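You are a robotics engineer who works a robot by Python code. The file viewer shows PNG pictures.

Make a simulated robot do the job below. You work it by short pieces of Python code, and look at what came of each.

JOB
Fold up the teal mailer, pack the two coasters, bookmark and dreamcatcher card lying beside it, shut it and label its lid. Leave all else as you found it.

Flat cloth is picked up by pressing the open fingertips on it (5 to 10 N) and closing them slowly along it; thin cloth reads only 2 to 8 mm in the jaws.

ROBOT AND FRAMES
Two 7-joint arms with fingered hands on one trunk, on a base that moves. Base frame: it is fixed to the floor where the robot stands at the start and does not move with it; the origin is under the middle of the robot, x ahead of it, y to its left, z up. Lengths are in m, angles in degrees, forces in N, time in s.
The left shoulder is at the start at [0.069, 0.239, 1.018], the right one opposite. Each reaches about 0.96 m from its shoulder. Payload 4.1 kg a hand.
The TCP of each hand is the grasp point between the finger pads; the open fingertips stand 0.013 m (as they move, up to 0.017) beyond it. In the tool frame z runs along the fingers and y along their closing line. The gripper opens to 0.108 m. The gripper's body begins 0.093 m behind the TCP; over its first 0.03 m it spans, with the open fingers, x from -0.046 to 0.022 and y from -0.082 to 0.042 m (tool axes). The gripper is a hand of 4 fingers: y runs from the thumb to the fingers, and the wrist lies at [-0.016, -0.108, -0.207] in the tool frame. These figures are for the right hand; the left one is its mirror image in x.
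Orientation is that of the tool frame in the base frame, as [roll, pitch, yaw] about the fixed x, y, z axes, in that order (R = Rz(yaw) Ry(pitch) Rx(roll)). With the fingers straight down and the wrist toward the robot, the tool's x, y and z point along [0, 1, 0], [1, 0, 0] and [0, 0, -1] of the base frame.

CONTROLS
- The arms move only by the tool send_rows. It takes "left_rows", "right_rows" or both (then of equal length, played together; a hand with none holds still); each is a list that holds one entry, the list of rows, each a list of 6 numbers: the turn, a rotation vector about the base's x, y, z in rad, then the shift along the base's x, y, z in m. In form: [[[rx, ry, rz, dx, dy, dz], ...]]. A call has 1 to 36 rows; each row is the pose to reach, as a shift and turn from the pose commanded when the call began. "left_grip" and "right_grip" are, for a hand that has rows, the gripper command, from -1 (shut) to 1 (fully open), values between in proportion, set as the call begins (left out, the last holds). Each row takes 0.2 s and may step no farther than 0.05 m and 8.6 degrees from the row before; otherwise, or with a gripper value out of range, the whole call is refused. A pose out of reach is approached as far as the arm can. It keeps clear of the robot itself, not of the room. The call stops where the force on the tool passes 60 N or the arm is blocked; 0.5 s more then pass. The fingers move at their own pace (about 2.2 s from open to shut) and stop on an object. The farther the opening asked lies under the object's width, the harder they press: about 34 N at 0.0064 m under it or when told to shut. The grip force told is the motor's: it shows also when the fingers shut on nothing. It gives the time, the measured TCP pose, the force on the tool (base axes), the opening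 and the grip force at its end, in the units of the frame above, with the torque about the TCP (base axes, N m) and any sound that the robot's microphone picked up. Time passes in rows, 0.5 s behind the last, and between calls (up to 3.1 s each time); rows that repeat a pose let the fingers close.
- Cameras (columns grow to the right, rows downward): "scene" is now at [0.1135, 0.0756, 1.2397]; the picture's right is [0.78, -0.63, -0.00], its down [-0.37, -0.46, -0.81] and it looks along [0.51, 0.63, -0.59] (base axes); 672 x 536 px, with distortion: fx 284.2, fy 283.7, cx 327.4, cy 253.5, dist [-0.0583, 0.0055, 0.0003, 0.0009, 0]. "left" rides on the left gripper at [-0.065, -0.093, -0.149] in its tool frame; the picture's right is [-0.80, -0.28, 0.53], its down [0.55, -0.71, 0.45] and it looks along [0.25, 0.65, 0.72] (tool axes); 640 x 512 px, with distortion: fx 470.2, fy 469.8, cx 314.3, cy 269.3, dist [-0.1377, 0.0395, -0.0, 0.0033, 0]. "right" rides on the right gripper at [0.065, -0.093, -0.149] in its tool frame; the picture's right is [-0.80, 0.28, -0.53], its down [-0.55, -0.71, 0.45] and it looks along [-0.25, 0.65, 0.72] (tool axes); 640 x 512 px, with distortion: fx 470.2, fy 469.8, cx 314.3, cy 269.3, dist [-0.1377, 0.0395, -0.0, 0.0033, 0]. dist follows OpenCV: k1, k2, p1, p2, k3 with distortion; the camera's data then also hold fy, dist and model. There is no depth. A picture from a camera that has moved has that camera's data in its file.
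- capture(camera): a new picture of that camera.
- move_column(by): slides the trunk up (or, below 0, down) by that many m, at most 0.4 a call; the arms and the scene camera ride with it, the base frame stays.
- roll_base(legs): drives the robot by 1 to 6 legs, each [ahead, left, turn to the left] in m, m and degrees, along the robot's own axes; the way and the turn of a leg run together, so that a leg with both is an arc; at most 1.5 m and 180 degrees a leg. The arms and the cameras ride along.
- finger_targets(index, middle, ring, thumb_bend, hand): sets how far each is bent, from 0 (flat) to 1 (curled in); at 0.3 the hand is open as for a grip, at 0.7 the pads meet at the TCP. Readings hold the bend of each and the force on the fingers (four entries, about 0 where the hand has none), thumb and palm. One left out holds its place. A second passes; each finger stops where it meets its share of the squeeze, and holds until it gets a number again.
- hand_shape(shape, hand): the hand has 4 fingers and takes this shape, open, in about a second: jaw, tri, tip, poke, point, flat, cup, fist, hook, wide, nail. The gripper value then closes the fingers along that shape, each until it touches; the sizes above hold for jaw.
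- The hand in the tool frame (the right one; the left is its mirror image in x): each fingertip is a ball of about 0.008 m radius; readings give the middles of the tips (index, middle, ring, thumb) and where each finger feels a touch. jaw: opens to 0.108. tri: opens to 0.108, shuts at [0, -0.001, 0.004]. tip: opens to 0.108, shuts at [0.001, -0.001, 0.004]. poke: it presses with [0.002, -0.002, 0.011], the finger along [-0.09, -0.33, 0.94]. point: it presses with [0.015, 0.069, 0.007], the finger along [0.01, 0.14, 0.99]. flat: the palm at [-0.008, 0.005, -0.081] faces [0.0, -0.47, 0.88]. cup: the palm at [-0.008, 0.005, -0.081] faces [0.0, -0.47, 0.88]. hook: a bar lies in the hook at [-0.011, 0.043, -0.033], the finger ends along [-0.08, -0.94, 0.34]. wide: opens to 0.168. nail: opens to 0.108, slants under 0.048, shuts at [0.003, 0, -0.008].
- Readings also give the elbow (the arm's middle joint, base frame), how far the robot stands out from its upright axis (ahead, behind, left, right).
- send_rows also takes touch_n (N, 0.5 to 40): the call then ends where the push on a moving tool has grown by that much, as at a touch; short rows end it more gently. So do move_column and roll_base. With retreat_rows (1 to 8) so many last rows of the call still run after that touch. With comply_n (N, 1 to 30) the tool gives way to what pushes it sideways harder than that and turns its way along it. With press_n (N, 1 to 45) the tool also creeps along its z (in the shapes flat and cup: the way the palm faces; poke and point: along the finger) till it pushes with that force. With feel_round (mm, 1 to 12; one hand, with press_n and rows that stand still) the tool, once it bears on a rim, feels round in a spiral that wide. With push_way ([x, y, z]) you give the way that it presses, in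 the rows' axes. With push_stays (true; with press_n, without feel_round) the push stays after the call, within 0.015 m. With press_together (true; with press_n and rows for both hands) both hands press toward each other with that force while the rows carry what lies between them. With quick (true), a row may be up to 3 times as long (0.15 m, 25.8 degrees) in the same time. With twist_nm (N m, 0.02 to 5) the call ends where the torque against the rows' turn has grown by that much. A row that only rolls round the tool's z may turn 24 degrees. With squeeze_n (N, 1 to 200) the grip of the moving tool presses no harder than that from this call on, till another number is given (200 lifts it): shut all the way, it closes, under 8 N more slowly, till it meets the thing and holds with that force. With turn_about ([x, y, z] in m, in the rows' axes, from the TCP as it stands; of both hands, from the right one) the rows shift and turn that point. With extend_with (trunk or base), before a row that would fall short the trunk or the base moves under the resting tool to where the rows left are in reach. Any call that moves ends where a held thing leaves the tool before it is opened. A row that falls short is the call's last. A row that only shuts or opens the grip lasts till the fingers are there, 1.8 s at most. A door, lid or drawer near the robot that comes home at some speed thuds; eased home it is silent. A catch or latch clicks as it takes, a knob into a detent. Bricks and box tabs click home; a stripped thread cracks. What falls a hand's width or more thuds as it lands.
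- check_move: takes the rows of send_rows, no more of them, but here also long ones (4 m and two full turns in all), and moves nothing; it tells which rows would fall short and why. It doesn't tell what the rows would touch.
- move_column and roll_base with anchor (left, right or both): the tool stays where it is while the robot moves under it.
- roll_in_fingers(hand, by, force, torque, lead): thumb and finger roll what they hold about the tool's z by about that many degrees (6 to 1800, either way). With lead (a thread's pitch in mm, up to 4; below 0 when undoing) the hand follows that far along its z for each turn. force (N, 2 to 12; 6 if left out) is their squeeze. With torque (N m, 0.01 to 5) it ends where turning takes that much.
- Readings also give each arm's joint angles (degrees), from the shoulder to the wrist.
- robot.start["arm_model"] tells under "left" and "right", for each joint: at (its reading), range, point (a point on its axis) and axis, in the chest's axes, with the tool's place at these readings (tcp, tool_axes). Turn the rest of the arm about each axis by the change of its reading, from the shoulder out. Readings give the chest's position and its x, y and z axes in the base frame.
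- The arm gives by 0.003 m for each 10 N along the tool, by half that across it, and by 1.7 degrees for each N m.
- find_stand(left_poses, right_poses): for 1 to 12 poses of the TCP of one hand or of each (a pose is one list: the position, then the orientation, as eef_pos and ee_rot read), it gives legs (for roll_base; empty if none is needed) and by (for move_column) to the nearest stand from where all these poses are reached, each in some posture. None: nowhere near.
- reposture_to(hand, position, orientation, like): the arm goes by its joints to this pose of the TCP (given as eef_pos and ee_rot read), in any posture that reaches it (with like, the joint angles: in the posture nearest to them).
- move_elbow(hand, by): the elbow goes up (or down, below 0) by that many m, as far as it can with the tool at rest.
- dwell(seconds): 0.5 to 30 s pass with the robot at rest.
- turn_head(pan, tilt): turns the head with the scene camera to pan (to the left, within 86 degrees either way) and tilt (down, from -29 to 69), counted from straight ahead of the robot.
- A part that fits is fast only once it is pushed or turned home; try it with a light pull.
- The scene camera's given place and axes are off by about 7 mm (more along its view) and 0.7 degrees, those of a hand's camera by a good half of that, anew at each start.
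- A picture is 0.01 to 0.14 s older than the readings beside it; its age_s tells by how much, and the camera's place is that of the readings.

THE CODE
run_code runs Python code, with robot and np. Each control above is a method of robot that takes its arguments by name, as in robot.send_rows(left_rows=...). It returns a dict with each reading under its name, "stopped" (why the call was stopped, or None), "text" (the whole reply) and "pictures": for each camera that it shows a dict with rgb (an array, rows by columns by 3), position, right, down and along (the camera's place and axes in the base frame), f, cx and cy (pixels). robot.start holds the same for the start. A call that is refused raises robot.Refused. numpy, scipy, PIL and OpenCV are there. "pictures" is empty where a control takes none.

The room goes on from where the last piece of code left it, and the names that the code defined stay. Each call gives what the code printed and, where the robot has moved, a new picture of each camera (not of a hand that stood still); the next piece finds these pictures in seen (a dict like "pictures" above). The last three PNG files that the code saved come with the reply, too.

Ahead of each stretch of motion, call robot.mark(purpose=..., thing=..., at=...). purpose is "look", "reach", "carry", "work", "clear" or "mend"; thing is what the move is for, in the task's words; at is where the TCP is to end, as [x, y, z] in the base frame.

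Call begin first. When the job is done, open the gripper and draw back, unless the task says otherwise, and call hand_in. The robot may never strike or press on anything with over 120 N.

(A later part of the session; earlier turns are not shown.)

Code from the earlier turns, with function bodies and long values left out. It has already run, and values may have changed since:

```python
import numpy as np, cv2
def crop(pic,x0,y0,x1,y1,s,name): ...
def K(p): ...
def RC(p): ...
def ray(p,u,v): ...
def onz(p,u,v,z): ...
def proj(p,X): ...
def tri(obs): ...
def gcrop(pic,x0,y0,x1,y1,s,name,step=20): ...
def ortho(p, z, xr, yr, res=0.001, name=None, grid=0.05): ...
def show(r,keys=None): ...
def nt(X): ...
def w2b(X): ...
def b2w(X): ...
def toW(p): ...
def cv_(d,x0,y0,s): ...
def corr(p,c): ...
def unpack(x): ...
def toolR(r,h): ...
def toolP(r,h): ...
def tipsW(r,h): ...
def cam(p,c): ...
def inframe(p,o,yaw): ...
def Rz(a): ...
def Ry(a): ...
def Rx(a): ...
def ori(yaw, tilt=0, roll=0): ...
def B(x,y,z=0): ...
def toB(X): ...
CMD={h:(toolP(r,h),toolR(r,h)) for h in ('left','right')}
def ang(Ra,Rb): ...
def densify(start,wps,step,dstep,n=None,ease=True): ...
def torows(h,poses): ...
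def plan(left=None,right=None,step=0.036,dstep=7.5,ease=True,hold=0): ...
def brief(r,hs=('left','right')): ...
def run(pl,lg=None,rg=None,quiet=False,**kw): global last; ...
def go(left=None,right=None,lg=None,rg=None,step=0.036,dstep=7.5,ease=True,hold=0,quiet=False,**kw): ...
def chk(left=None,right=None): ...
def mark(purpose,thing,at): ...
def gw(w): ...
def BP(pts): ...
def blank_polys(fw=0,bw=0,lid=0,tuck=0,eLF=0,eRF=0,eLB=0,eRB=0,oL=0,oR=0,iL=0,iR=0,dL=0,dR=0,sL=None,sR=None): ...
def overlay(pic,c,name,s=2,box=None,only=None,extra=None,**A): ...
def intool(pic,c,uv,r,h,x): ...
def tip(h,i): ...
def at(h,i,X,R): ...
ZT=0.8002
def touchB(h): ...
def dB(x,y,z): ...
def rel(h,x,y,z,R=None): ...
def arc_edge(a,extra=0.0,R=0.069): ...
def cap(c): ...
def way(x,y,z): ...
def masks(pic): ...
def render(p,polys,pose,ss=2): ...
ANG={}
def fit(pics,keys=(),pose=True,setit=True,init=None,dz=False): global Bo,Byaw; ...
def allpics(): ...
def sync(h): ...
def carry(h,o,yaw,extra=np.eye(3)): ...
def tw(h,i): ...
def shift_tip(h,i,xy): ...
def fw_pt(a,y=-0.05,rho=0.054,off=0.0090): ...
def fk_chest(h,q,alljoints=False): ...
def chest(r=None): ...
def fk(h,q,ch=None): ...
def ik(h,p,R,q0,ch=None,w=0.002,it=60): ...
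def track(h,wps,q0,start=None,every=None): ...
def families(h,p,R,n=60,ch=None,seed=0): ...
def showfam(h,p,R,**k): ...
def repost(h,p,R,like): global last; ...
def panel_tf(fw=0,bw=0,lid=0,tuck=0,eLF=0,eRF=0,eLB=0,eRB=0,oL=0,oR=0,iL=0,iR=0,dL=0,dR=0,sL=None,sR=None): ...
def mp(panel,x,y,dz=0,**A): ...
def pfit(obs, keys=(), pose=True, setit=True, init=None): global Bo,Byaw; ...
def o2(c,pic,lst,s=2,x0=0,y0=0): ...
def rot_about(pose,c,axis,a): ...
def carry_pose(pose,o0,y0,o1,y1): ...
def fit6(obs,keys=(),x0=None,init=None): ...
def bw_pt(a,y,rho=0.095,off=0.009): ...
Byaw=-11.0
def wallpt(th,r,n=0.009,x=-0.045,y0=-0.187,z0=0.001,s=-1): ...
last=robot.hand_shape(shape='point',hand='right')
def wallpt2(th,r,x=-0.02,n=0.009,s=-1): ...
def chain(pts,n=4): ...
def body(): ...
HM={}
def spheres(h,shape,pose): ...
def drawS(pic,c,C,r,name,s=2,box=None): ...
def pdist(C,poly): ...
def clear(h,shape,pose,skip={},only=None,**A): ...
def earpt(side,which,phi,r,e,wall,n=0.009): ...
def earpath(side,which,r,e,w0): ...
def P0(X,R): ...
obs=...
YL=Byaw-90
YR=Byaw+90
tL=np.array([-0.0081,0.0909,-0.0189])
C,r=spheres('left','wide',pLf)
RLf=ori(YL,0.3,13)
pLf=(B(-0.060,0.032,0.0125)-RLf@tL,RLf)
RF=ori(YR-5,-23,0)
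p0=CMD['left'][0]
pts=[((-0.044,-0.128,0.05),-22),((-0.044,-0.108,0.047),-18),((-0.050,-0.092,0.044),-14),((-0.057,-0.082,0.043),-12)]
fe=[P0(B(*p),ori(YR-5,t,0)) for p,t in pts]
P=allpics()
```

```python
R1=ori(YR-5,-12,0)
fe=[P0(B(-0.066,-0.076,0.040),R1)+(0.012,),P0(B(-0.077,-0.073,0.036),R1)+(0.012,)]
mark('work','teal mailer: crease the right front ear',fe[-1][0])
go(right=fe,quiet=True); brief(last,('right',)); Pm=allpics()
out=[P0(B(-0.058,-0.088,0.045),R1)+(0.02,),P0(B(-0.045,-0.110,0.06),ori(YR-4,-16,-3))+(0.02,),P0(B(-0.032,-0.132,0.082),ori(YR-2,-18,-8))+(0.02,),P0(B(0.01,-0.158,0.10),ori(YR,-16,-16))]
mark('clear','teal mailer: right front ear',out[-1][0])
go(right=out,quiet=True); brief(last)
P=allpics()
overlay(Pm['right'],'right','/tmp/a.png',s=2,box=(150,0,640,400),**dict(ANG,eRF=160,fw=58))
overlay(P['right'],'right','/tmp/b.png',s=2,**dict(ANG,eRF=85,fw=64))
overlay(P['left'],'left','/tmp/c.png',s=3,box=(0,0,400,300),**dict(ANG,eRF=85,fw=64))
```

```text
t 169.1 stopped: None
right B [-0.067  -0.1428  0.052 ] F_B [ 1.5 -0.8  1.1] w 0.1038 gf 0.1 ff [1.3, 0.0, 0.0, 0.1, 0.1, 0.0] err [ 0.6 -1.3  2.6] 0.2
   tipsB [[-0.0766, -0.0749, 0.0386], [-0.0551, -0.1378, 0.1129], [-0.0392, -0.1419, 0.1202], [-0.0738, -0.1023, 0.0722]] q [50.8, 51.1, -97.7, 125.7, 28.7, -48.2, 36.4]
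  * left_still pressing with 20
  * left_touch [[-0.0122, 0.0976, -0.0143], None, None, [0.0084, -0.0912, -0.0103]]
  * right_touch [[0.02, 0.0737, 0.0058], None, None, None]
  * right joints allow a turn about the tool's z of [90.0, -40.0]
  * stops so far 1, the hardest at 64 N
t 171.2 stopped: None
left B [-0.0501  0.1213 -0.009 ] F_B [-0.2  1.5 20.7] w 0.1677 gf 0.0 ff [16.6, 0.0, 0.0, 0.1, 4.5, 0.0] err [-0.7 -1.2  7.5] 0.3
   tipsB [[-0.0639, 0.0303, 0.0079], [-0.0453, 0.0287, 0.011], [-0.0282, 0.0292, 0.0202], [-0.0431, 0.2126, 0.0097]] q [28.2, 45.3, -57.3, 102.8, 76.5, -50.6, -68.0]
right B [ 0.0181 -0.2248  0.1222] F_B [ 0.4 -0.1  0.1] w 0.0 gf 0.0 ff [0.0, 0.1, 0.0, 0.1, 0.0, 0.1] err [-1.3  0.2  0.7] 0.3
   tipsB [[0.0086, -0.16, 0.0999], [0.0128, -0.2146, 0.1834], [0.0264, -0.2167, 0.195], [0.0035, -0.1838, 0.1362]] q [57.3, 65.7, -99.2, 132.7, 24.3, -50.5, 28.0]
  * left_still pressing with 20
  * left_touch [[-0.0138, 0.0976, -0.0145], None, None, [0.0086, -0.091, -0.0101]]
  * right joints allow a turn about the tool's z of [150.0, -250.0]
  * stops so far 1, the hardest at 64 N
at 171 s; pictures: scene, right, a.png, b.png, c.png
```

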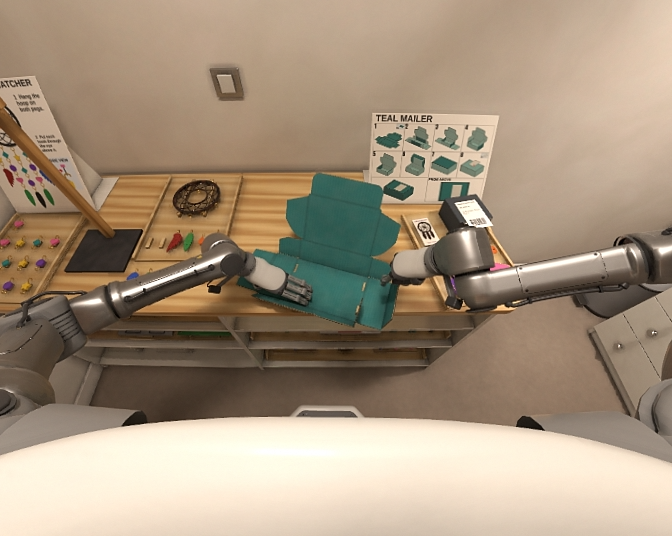

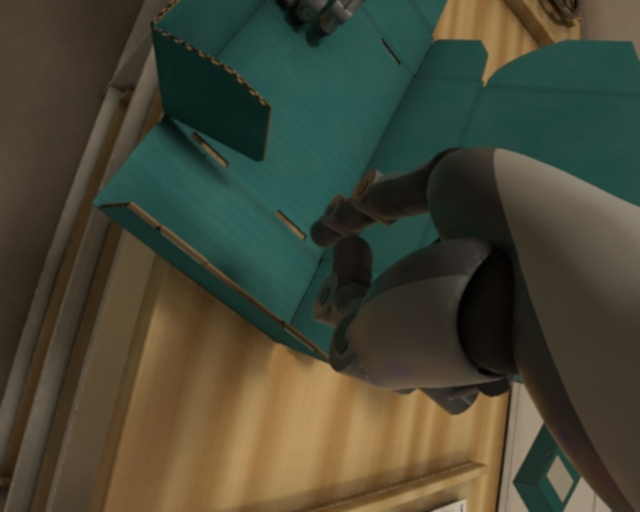

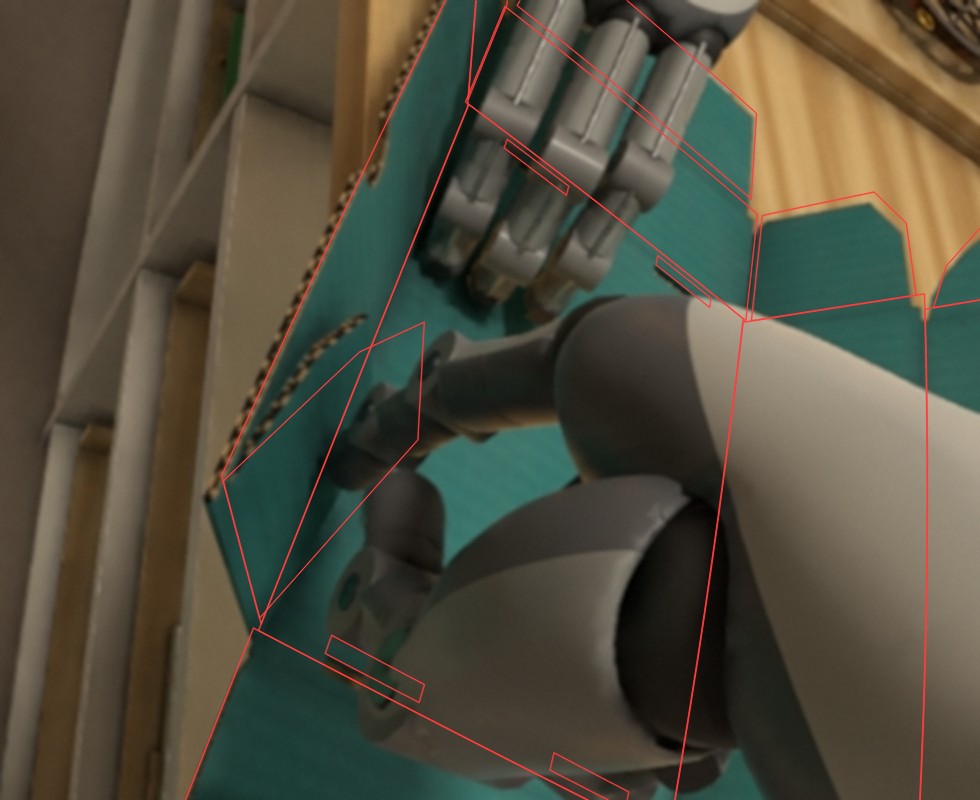

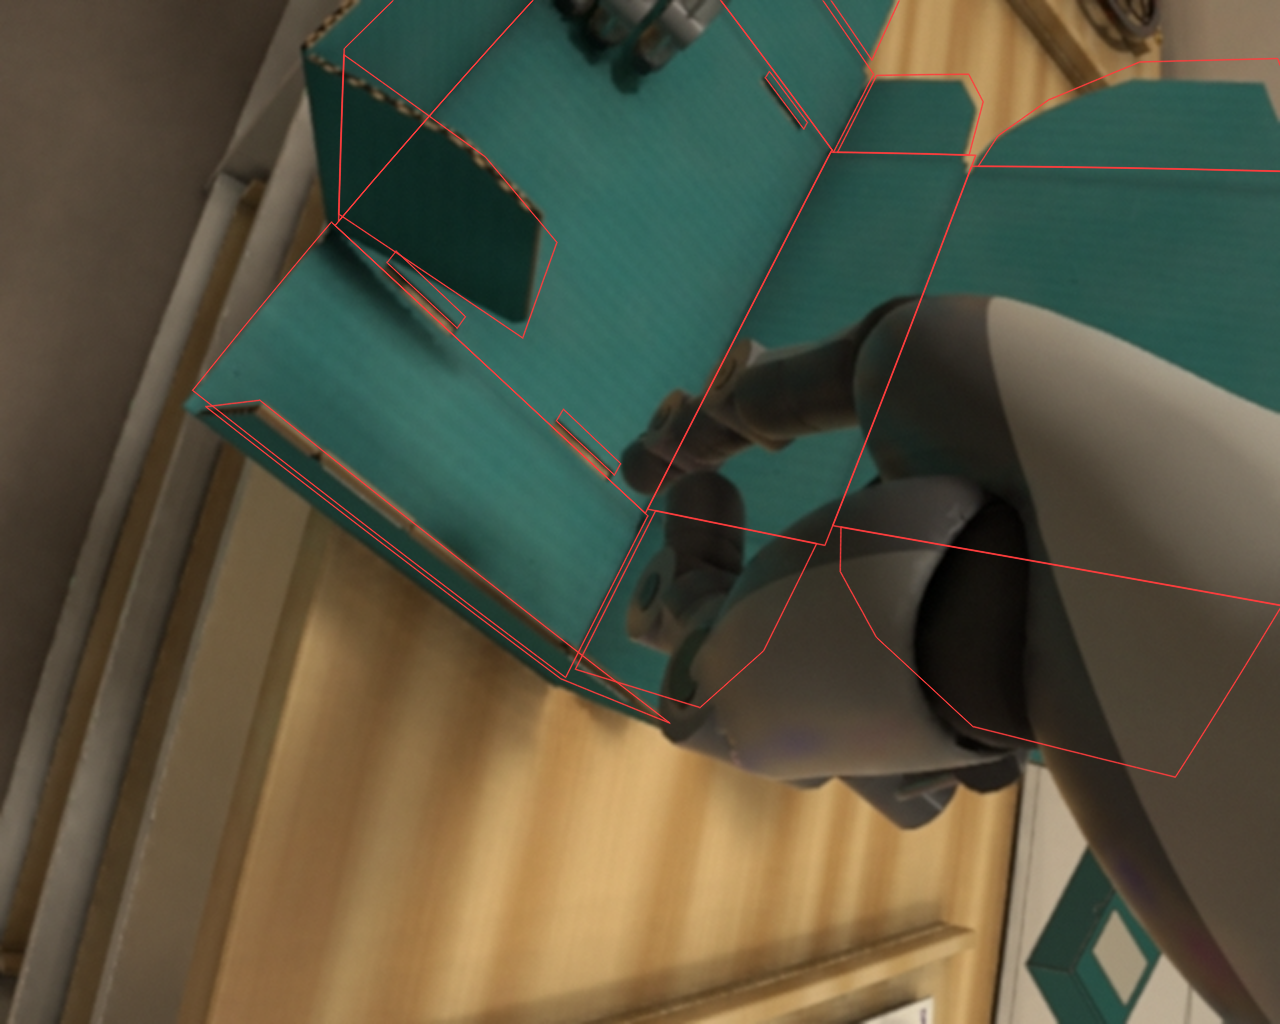

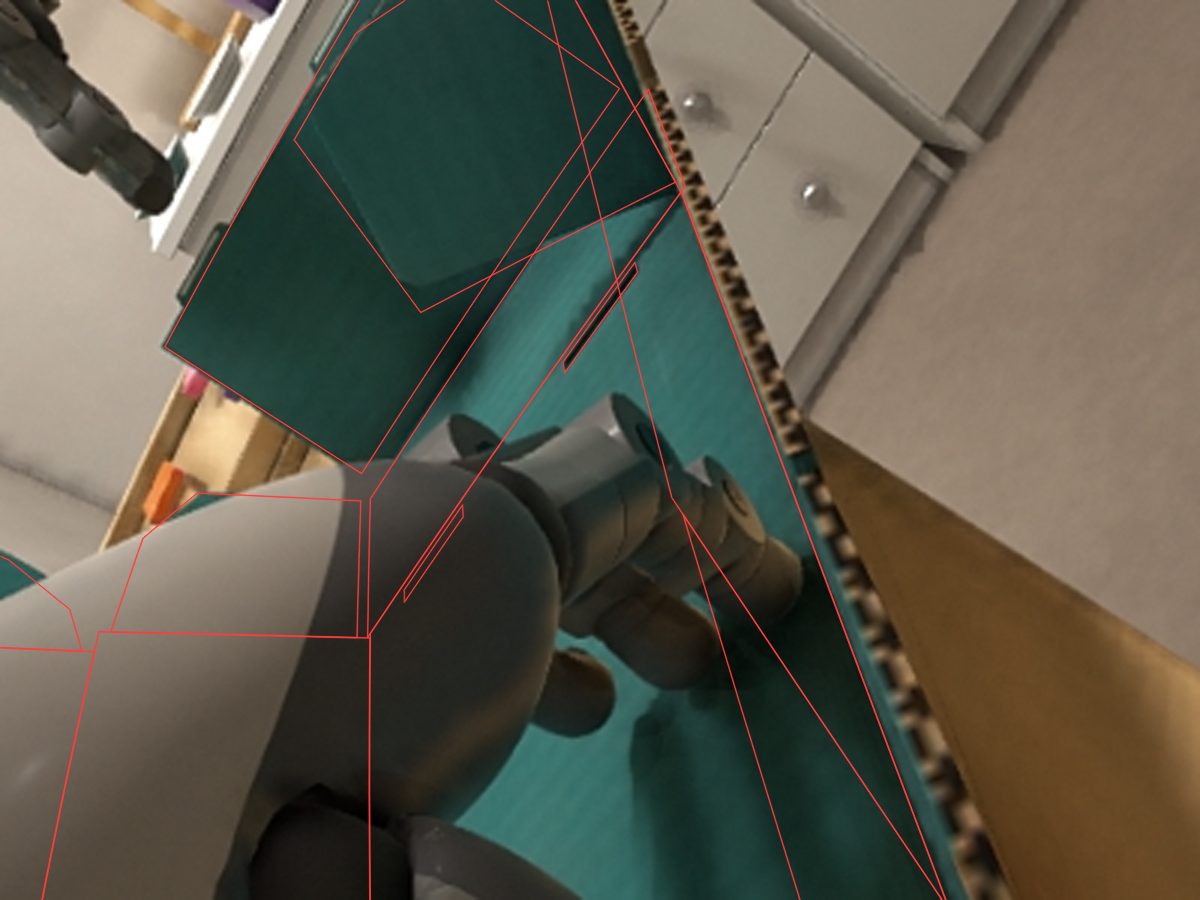

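```python
obs=o2('right',P['right'],[('fw',(-0.1435,-0.111),(304,48)),('eFR',(-0.126,-0.18),(541,214)),('eFR',(-0.078,-0.18),(525,326)),('oR',(-0.076,-0.1835),(185,407)),('iR',(-0.0685,-0.2565),(260,404)),('base',(0.0745,0.113),(833,153)),('bw',(0.1445,0.111),(968,165)),('base',(0.055,0.1075),(806,130))])
obs+=o2('left',P['left'],[('eFR',(-0.126,-0.18),(311,118)),('iR',(0.0685,-0.2565),(162,347)),('base',(-0.055,-0.109),(638,266)),('base',(-0.024,-0.109),(564,371))],s=3)
pfit(obs,keys=('fw','bw','iR','eRF'),init=dict(fw=57,eRF=85)); YL=Byaw-90;YR=Byaw+90
tM=np.array([0.0097,0.0921,-0.0187])
RLb=ori(YL,-1,-9); pLb=(B(0.036,0.020,0.0125)-RLb@tM,RLb)
C,r=spheres('left','wide',pLb); print(toB(C[[0,12,24,36]]).round(4))
for f in (63,70,75,80,85): print(f,clear('left','wide',pLb,only=('bw','lid','dL','eBL','tuck'),bw=f))
track('left',[pLb],last['left_joint angles'],start=CMD['left'])
RB=lambda t,ro:ori(YR,t,ro)
bp=[((0.06,-0.162,0.098),RB(-12,-22),0,63),((0.105,-0.166,0.078),RB(-9,-24),0,63),((0.119,-0.163,0.058),RB(-8,-24),0,63),((0.116,-0.158,0.044),RB(-9,-24),0,63),
    ((0.095,-0.157,0.047),RB(-13,-22),3,75),((0.072,-0.155,0.051),RB(-20,-18),28,76),((0.055,-0.145,0.052),RB(-24,-12),55,74),((0.047,-0.127,0.05),RB(-22,-8),85,68),((0.048,-0.107,0.046),RB(-18,-4),110,62),((0.056,-0.091,0.042),RB(-14,0),130,58),((0.068,-0.079,0.037),RB(-12,0),150,55),((0.080,-0.075,0.033),RB(-12,0),165,52)]
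for p,R,ph,w in bp:
    c=clear('right','point',P0(B(*p),R),skip={'eBR':list(range(8))} if ph else {},eRB=ph,bw=w); print(p,sorted(c.items(),key=lambda x:x[1][0])[:3])
track('right',[P0(B(*p),R) for p,R,_,_ in bp],last['right_joint angles'],start=CMD['right'])
```

```text
pfit [  0.5225   0.4587 -17.0789] {'fw': (58.1, 0.5), 'bw': (60.8, 1.2), 'iR': (81.1, 0.9), 'eRF': (88.3, 0.9)} res [ 1.3 -1.4 -0.9  0.1 -1.2 -0.8  0.4 -0.5 -0.1  1.3 -0.   0.2 -0.2 -0.3 -0.1 -1.1  1.3  0.4  1.5 -2.  -0.7 -0.6  1.1  0.7 -4.5  0.  -0.8 -0.1 -0.   0.1 -2.1
  0.2 -0.4 -2.3  0.5 -2. ]
[[0.0186 0.0211 0.0156]
 [0.0363 0.0201 0.0128]
 [0.0547 0.02   0.0139]
 [0.0364 0.2026 0.0129]]
63 {'bw': (0.0142, 24), 'lid': (0.0257, 60), 'tuck': (0.0983, 67), 'eBL': (0.0328, 61), 'dL': (0.0221, 65)}
70 {'bw': (0.0138, 24), 'lid': (0.016, 60), 'tuck': (0.0838, 67), 'eBL': (0.0257, 61), 'dL': (0.0069, 65)}
75 {'bw': (0.0122, 60), 'lid': (0.0088, 60), 'tuck': (0.0749, 67), 'eBL': (0.0212, 61), 'dL': (-0.0041, 65)}
80 {'bw': (0.0069, 60), 'lid': (0.0006, 61), 'tuck': (0.0677, 67), 'eBL': (0.0175, 61), 'dL': (-0.0153, 65)}
85 {'bw': (0.0026, 60), 'lid': (-0.0077, 61), 'tuck': (0.0626, 67), 'eBL': (0.0148, 61), 'dL': (-0.0214, 67)}
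[ 0.024  0.112 -0.003] [ 46.  29. -59.  71.  94. -71. -70.] err 0.0001 elbow [0.38 0.81 1.13] wrist [0.66 0.64 1.  ]
(0.06, -0.162, 0.098) [('iR', (0.0341, 0)), ('eBR', (0.0502, 0)), ('dR', (0.0533, 0))]
(0.105, -0.166, 0.078) [('eBR', (0.0133, 0)), ('dR', (0.02, 1)), ('iR', (0.0358, 37))]
(0.119, -0.163, 0.058) [('eBR', (0.0064, 1)), ('dR', (0.0141, 5)), ('iR', (0.0344, 38))]
(0.116, -0.158, 0.044) [('eBR', (-0.0033, 3)), ('dR', (0.0154, 6)), ('iR', (0.0272, 38))]
(0.095, -0.157, 0.047) [('dR', (0.0043, 60)), ('iR', (0.0077, 38)), ('eBR', (0.0183, 36))]
(0.072, -0.155, 0.051) [('dR', (0.0056, 26)), ('iR', (0.0068, 38)), ('eBR', (0.02, 36))]
(0.055, -0.145, 0.052) [('dR', (0.0119, 27)), ('iR', (0.013, 39)), ('eBR', (0.019, 8))]
(0.047, -0.127, 0.05) [('eBR', (0.0129, 8)), ('iR', (0.0186, 39)), ('dR', (0.0218, 27))]
(0.048, -0.107, 0.046) [('eBR', (0.0116, 8)), ('iR', (0.024, 42)), ('dR', (0.0241, 27))]
(0.056, -0.091, 0.042) [('eBR', (0.0153, 8)), ('dR', (0.016, 27)), ('lid', (0.0222, 27))]
(0.068, -0.079, 0.037) [('dR', (0.0075, 27)), ('lid', (0.0096, 27)), ('eBR', (0.0156, 15))]
(0.08, -0.075, 0.033) [('dR', (0.0003, 27)), ('lid', (0.0014, 27)), ('bw', (0.0061, 0))]
[ 0.069 -0.23   0.116] [ 54.  67. -97. 126.  17. -42.  26.] err 0.0000 elbow [ 0.31 -0.1   1.28] wrist [0.44 0.18 1.13]
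[ 0.115 -0.234  0.093] [ 52.  66. -95. 116.  16. -32.  24.] err 0.0000 elbow [ 0.31 -0.1   1.27] wrist [0.47 0.15 1.1 ]
[ 0.129 -0.231  0.072] [ 51.  64. -95. 111.  15. -28.  23.] err 0.0000 elbow [ 0.31 -0.09  1.25] wrist [0.48 0.15 1.08]
[ 0.126 -0.226  0.059] [ 50.  62. -95. 110.  14. -30.  23.] err 0.0000 elbow [ 0.32 -0.08  1.24] wrist [0.48 0.16 1.07]
[ 0.103 -0.224  0.066] [ 53.  62. -97. 114.  18. -37.  24.] err 0.0000 elbow [ 0.33 -0.08  1.25] wrist [0.47 0.18 1.08]
[ 0.079 -0.22   0.077] [  59.   59. -101.  119.   27.  -47.   25.] err 0.0000 elbow [ 0.35 -0.06  1.27] wrist [0.47 0.21 1.1 ]
[ 0.064 -0.208  0.082] [  64.   56. -103.  119.   40.  -50.   23.] err 0.0000 elbow [ 0.38 -0.04  1.28] wrist [0.49 0.24 1.11]
[ 0.058 -0.191  0.077] [  65.   55. -103.  117.   45.  -46.   20.] err 0.0000 elbow [ 0.39 -0.03  1.28] wrist [0.5  0.24 1.11]
[ 0.062 -0.173  0.067] [  65.   53. -102.  113.   52.  -40.   16.] err 0.0000 elbow [ 0.39 -0.02  1.28] wrist [0.52 0.24 1.1 ]
[ 0.071 -0.158  0.058] [  66.   52. -103.  108.   61.  -33.    9.] err 0.0001 elbow [ 0.4  -0.01  1.28] wrist [0.54 0.23 1.08]
[ 0.083 -0.147  0.05 ] [  66.   50. -103.  105.   64.  -30.    6.] err 0.0000 elbow [ 0.4  -0.01  1.27] wrist [0.56 0.23 1.08]
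[ 0.095 -0.143  0.046] [  67.   49. -103.  102.   67.  -29.    3.] err 0.0000 elbow [0.41 0.   1.27] wrist [0.57 0.23 1.07]
at 171 s; pictures: none, as the robot has not moved
```

```python
sync('left')
RLb=ori(YL,-1,-9); pLb=(B(0.040,0.022,0.0125)-RLb@tM,RLb)
p0=CMD['left'][0]
app=[P0(B(0.065,-0.163,0.098),RB(-12,-22)),P0(B(0.112,-0.167,0.080),RB(-9,-24)),P0(B(0.124,-0.163,0.060),RB(-8,-24)),P0(B(0.124,-0.159,0.046),RB(-9,-24))+(0.015,)]
mark('reach','teal mailer: right back ear',app[-1][0])
go(left=[(np.r_[p0[:2],ZT-0.001],None,0.012),(pLb[0]+dB(-0.012,0,0.008),RLb),(pLb[0],RLb,0.01)],right=app,step=0.028,quiet=True)
go(left=[rel('left',0,0,0)],hold=3,press_n=20,push_stays=True,push_way=[0,0,-1],quiet=True)
brief(last); print(touchB('left'))
fe=[P0(B(*p),R) for p,R,_,_ in bp[4:7]]
mark('work','teal mailer: fold the right back ear in',fe[-1][0])
go(right=fe,step=0.012,quiet=True); brief(last); print(touchB('right'),touchB('left'))
P=allpics()
overlay(P['left'],'left','/tmp/a.png',s=2,**dict(ANG,eRB=60,bw=74))
overlay(P['right'],'right','/tmp/b.png',s=2,**dict(ANG,eRB=60,bw=74))
overlay(P['scene'],'scene','/tmp/c.png',s=5,box=(220,150,460,350),**dict(ANG,eRB=60,bw=74))
```

```text
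t 174.2 stopped: None
left B [ 0.0277  0.1164 -0.0071] F_B [-4.5  4.  19.1] w 0.1677 gf 0.0 ff [0.0, 15.3, 0.0, 0.0, 2.9, 0.0] err [-0.1  0.4  3.8] 0.0
   tipsB [[0.0181, 0.0252, 0.0117], [0.0354, 0.0229, 0.0106], [0.0557, 0.023, 0.0105], [0.0431, 0.2055, 0.0093]] q [46.1, 28.7, -58.3, 69.2, 93.2, -72.1, -71.9]
right B [ 0.1329 -0.2303  0.0633] F_B [ 0.6 -0.7 -0.1] w 0.0 gf 0.0 ff [0.0, 0.0, 0.0, 0.0, 0.0, 0.0] err [-1.7 -2.6  2.2] 0.3
   tipsB [[0.1231, -0.1637, 0.0476], [0.1186, -0.2278, 0.1238], [0.1305, -0.2309, 0.1369], [0.1143, -0.1918, 0.0797]] q [49.9, 62.7, -94.3, 109.3, 15.2, -28.8, 22.5]
  * left_mean force [-3.35, 2.59, 13.09]
  * left_still pressing with 20
  * left_touch [None, [0.0119, 0.0982, -0.0134], None, [0.0126, -0.0903, -0.0099]]
  * right_mean force [0.18, 0.21, 0.31]
  * left joints allow a turn about the tool's z of [40.0, -210.0]
  * stops so far 1, the hardest at 64 N
[None, [0.0385, 0.0176, 0.0029], None, [0.0444, 0.2061, 0.0022]]
t 177.0 stopped: None
left B [ 0.0275  0.1159 -0.0059] F_B [-7.3  0.8 19.6] w 0.1677 gf 0.0 ff [0.1, 16.7, 0.1, 0.1, 2.4, 0.0] err [-0.4  0.   5. ] 0.7
   tipsB [[0.0169, 0.025, 0.0134], [0.0361, 0.0219, 0.0105], [0.0545, 0.0224, 0.0123], [0.0443, 0.206, 0.0097]] q [46.1, 28.8, -58.1, 69.4, 93.7, -72.5, -72.6]
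right B [ 0.0649 -0.2099  0.0831] F_B [ 0.1 -1.4  0.7] w 0.1034 gf 0.1 ff [1.2, 0.0, 0.1, 0.1, 0.1, 0.0] err [ 0.4 -1.6  1.4] 0.5
   tipsB [[0.0554, -0.1474, 0.0538], [0.0637, -0.1918, 0.1426], [0.0779, -0.1929, 0.1536], [0.0523, -0.1669, 0.0925]] q [64.4, 57.2, -103.1, 119.8, 39.0, -49.5, 23.0]
  * left_still pressing with 20
  * left_touch [None, [0.0137, 0.0965, -0.0128], None, [0.0129, -0.0906, -0.0098]]
  * right_touch [[0.0176, 0.0722, -0.0222], None, None, None]
  * right joints allow a turn about the tool's z of [150.0, -220.0]
  * stops so far 1, the hardest at 64 N
[[0.0497, -0.1348, 0.071], None, None, None] [None, [0.039, 0.0188, 0.0038], None, [0.0453, 0.2058, 0.0029]]
at 177 s; pictures: scene, right, left, a.png, b.png, c.png
```

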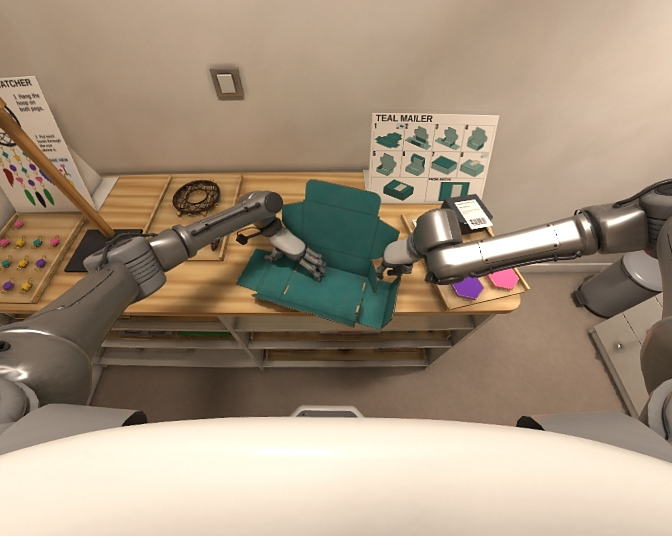

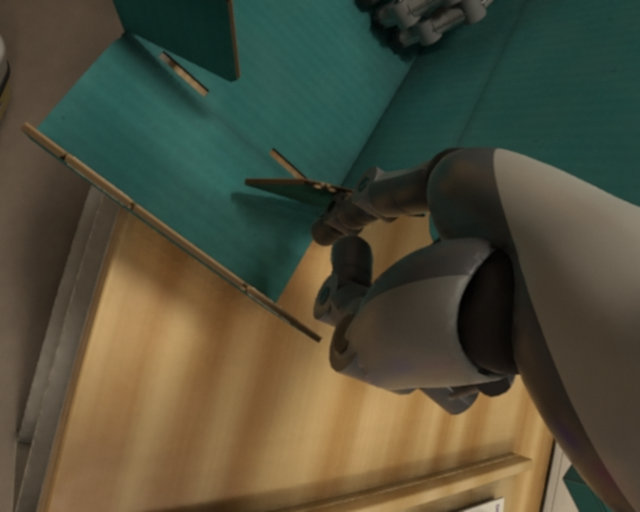

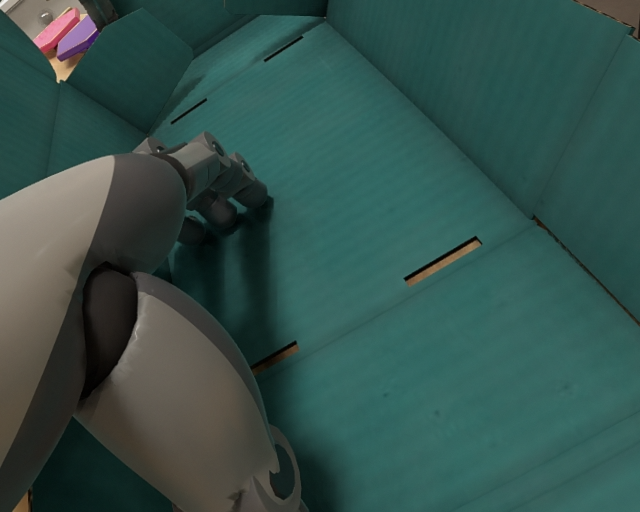

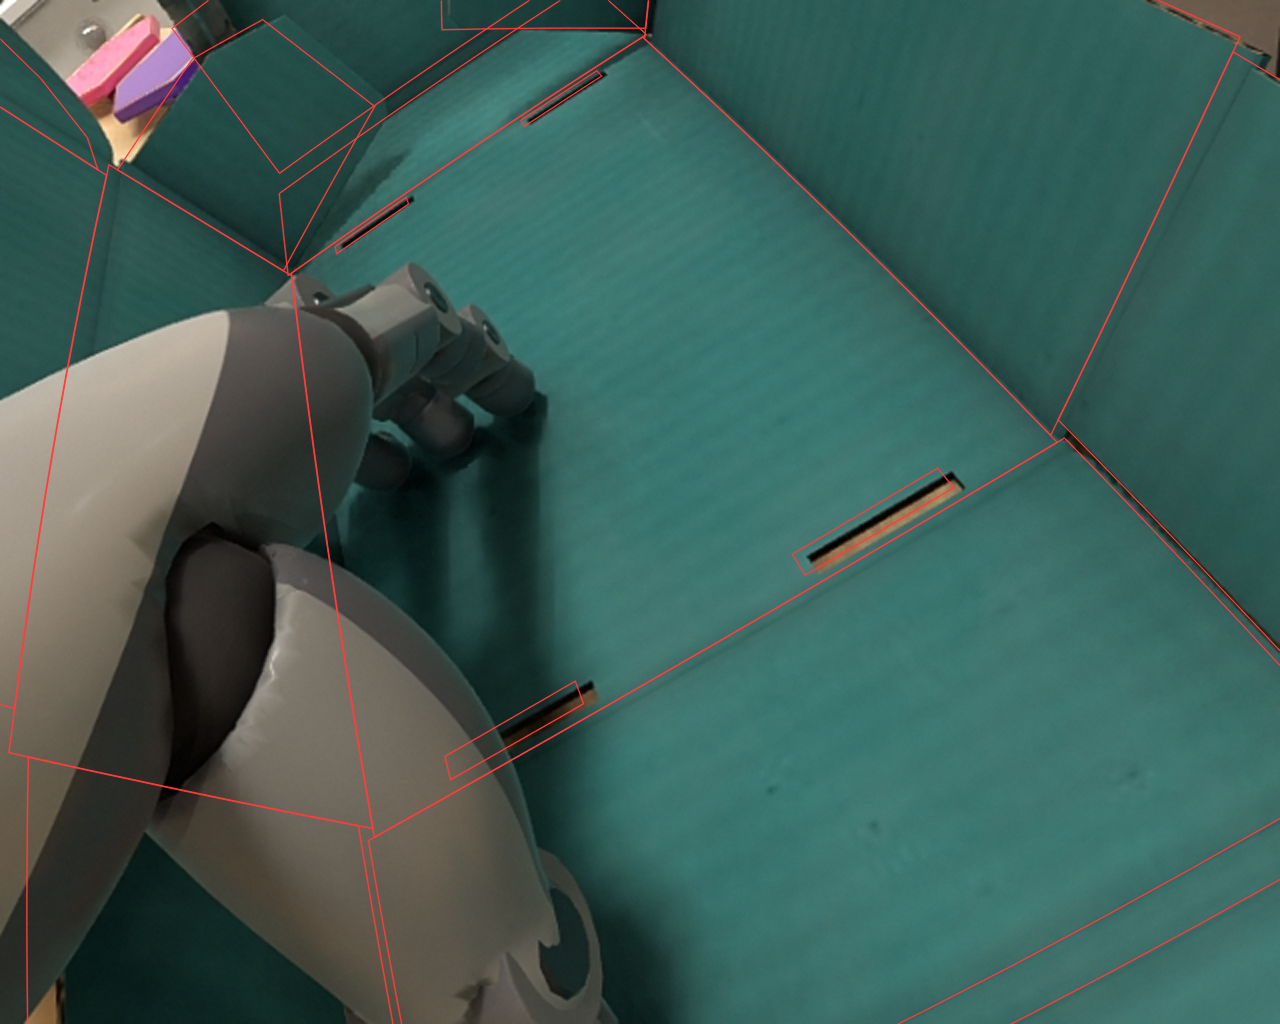

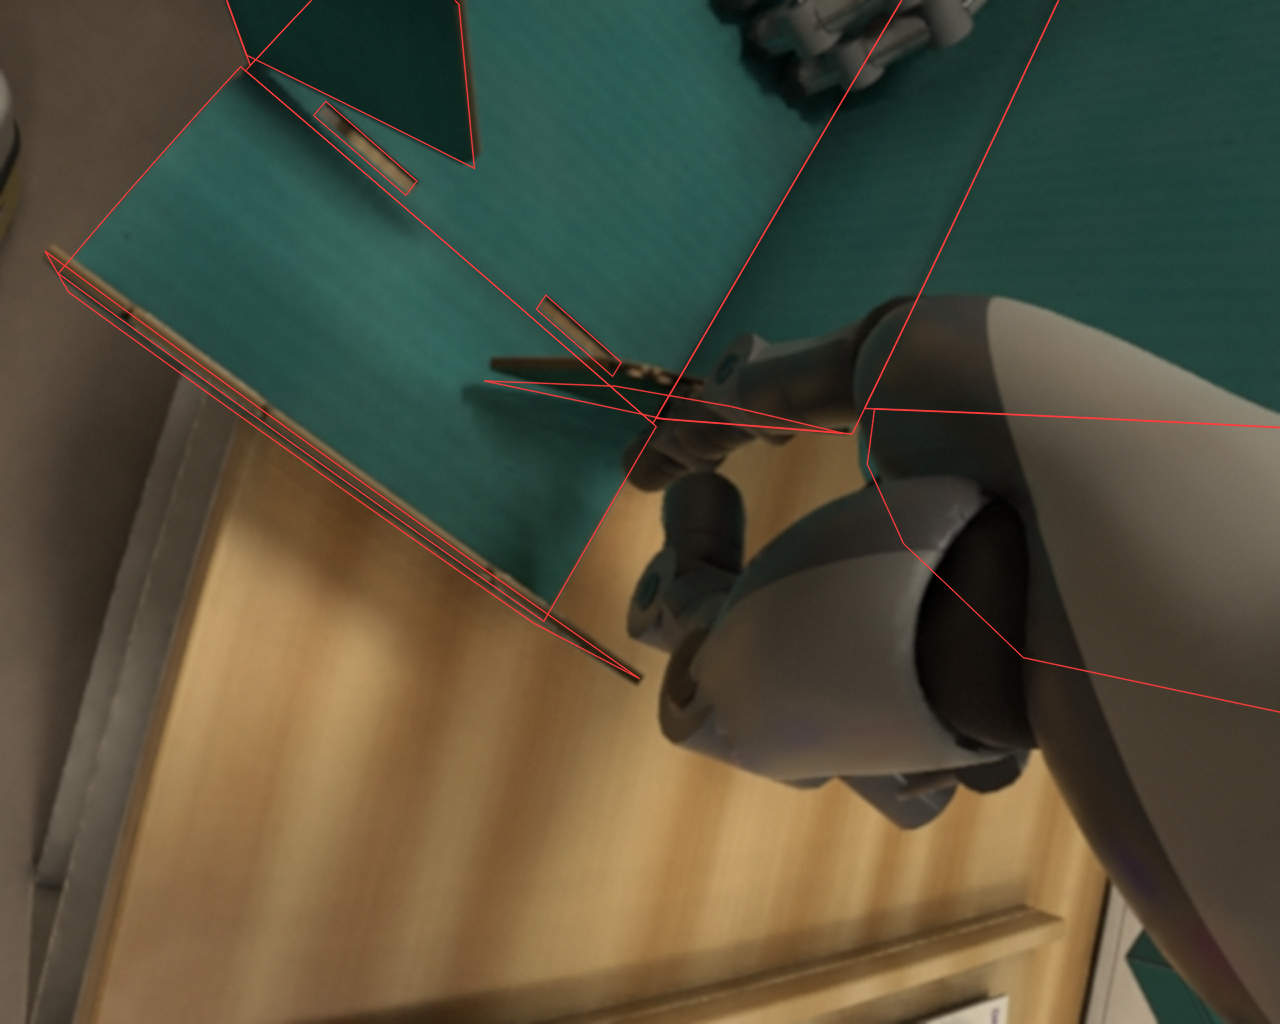

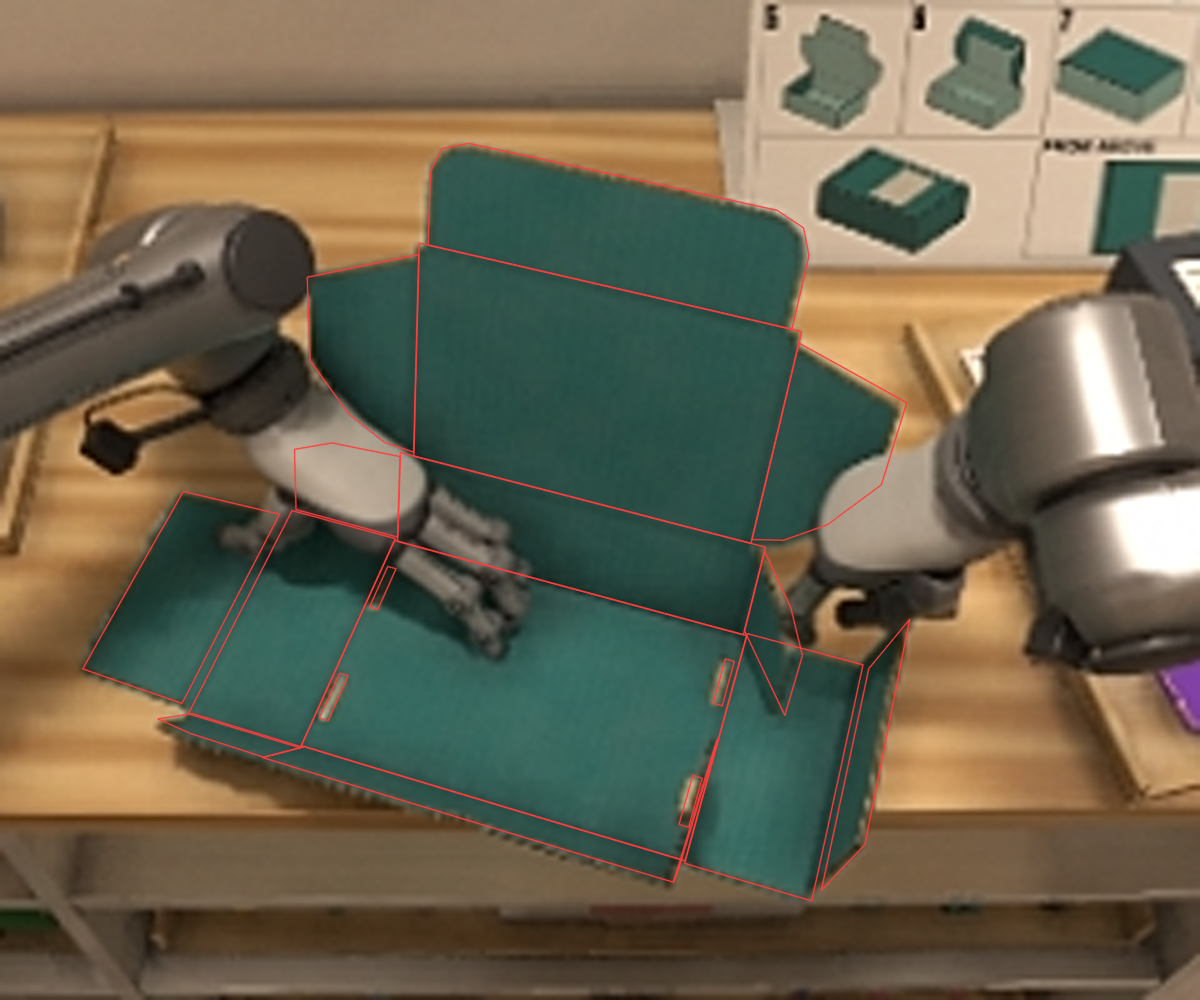

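```python
sync('left')
bp2=[((0.047,-0.127,0.05),RB(-22,-10)),((0.047,-0.107,0.045),RB(-18,-10)),((0.055,-0.090,0.040),RB(-14,-10)),((0.066,-0.078,0.036),RB(-12,-10)),((0.078,-0.073,0.033),RB(-12,-10))]
fe=[P0(B(*p),R) for p,R in bp2]
for w,(ph,bw_) in zip(fe,[(85,68),(110,62),(130,58),(148,54),(162,52)]):
    c=clear('right','point',w,skip={'eBR':list(range(8))},eRB=ph,bw=bw_); print(sorted(c.items(),key=lambda x:x[1][0])[:2])
mark('work','teal mailer: crease the right back ear',fe[-1][0])
go(right=fe,step=0.012,quiet=True); brief(last,('right',)); Pm=allpics()
overlay(Pm['right'],'right','/tmp/a.png',s=2,**dict(ANG,eRB=160,bw=52))
overlay(Pm['left'],'left','/tmp/b.png',s=3,box=(0,0,400,300),**dict(ANG,eRB=160,bw=52))
overlay(Pm['scene'],'scene','/tmp/c.png',s=5,box=(220,150,460,350),**dict(ANG,eRB=160,bw=52))
```

```text
[('eBR', (0.0128, 8)), ('iR', (0.0185, 39))]
[('eBR', (0.0116, 8)), ('iR', (0.0231, 42))]
[('eBR', (0.0174, 8)), ('iR', (0.0245, 43))]
[('bw', (0.0182, 0)), ('dR', (0.022, 27))]
[('bw', (0.0076, 0)), ('dR', (0.0136, 27))]
t 179.5 stopped: None
right B [ 0.0908 -0.1425  0.0507] F_B [-0.1 -0.2 -0.3] w 0.1034 gf 0.0 ff [0.8, 0.0, 0.0, 0.0, 0.0, 0.1] err [-0.2 -1.8  1.9] 0.2
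   tipsB [[0.0788, -0.076, 0.0354], [0.0917, -0.1365, 0.1127], [0.1065, -0.1392, 0.1226], [0.0771, -0.1028, 0.0689]] q [60.7, 51.1, -99.4, 108.0, 40.6, -35.0, 18.4]
  * left_still pressing with 20
  * left_touch [None, [0.0145, 0.0957, -0.0123], None, [0.0118, -0.091, -0.0099]]
  * right_touch [[0.0112, 0.075, 0.0055], None, None, None]
  * right joints allow a turn about the tool's z of [160.0, -20.0]
  * stops so far 1, the hardest at 64 N
at 179 s; pictures: scene, right, a.png, b.png, c.png
```

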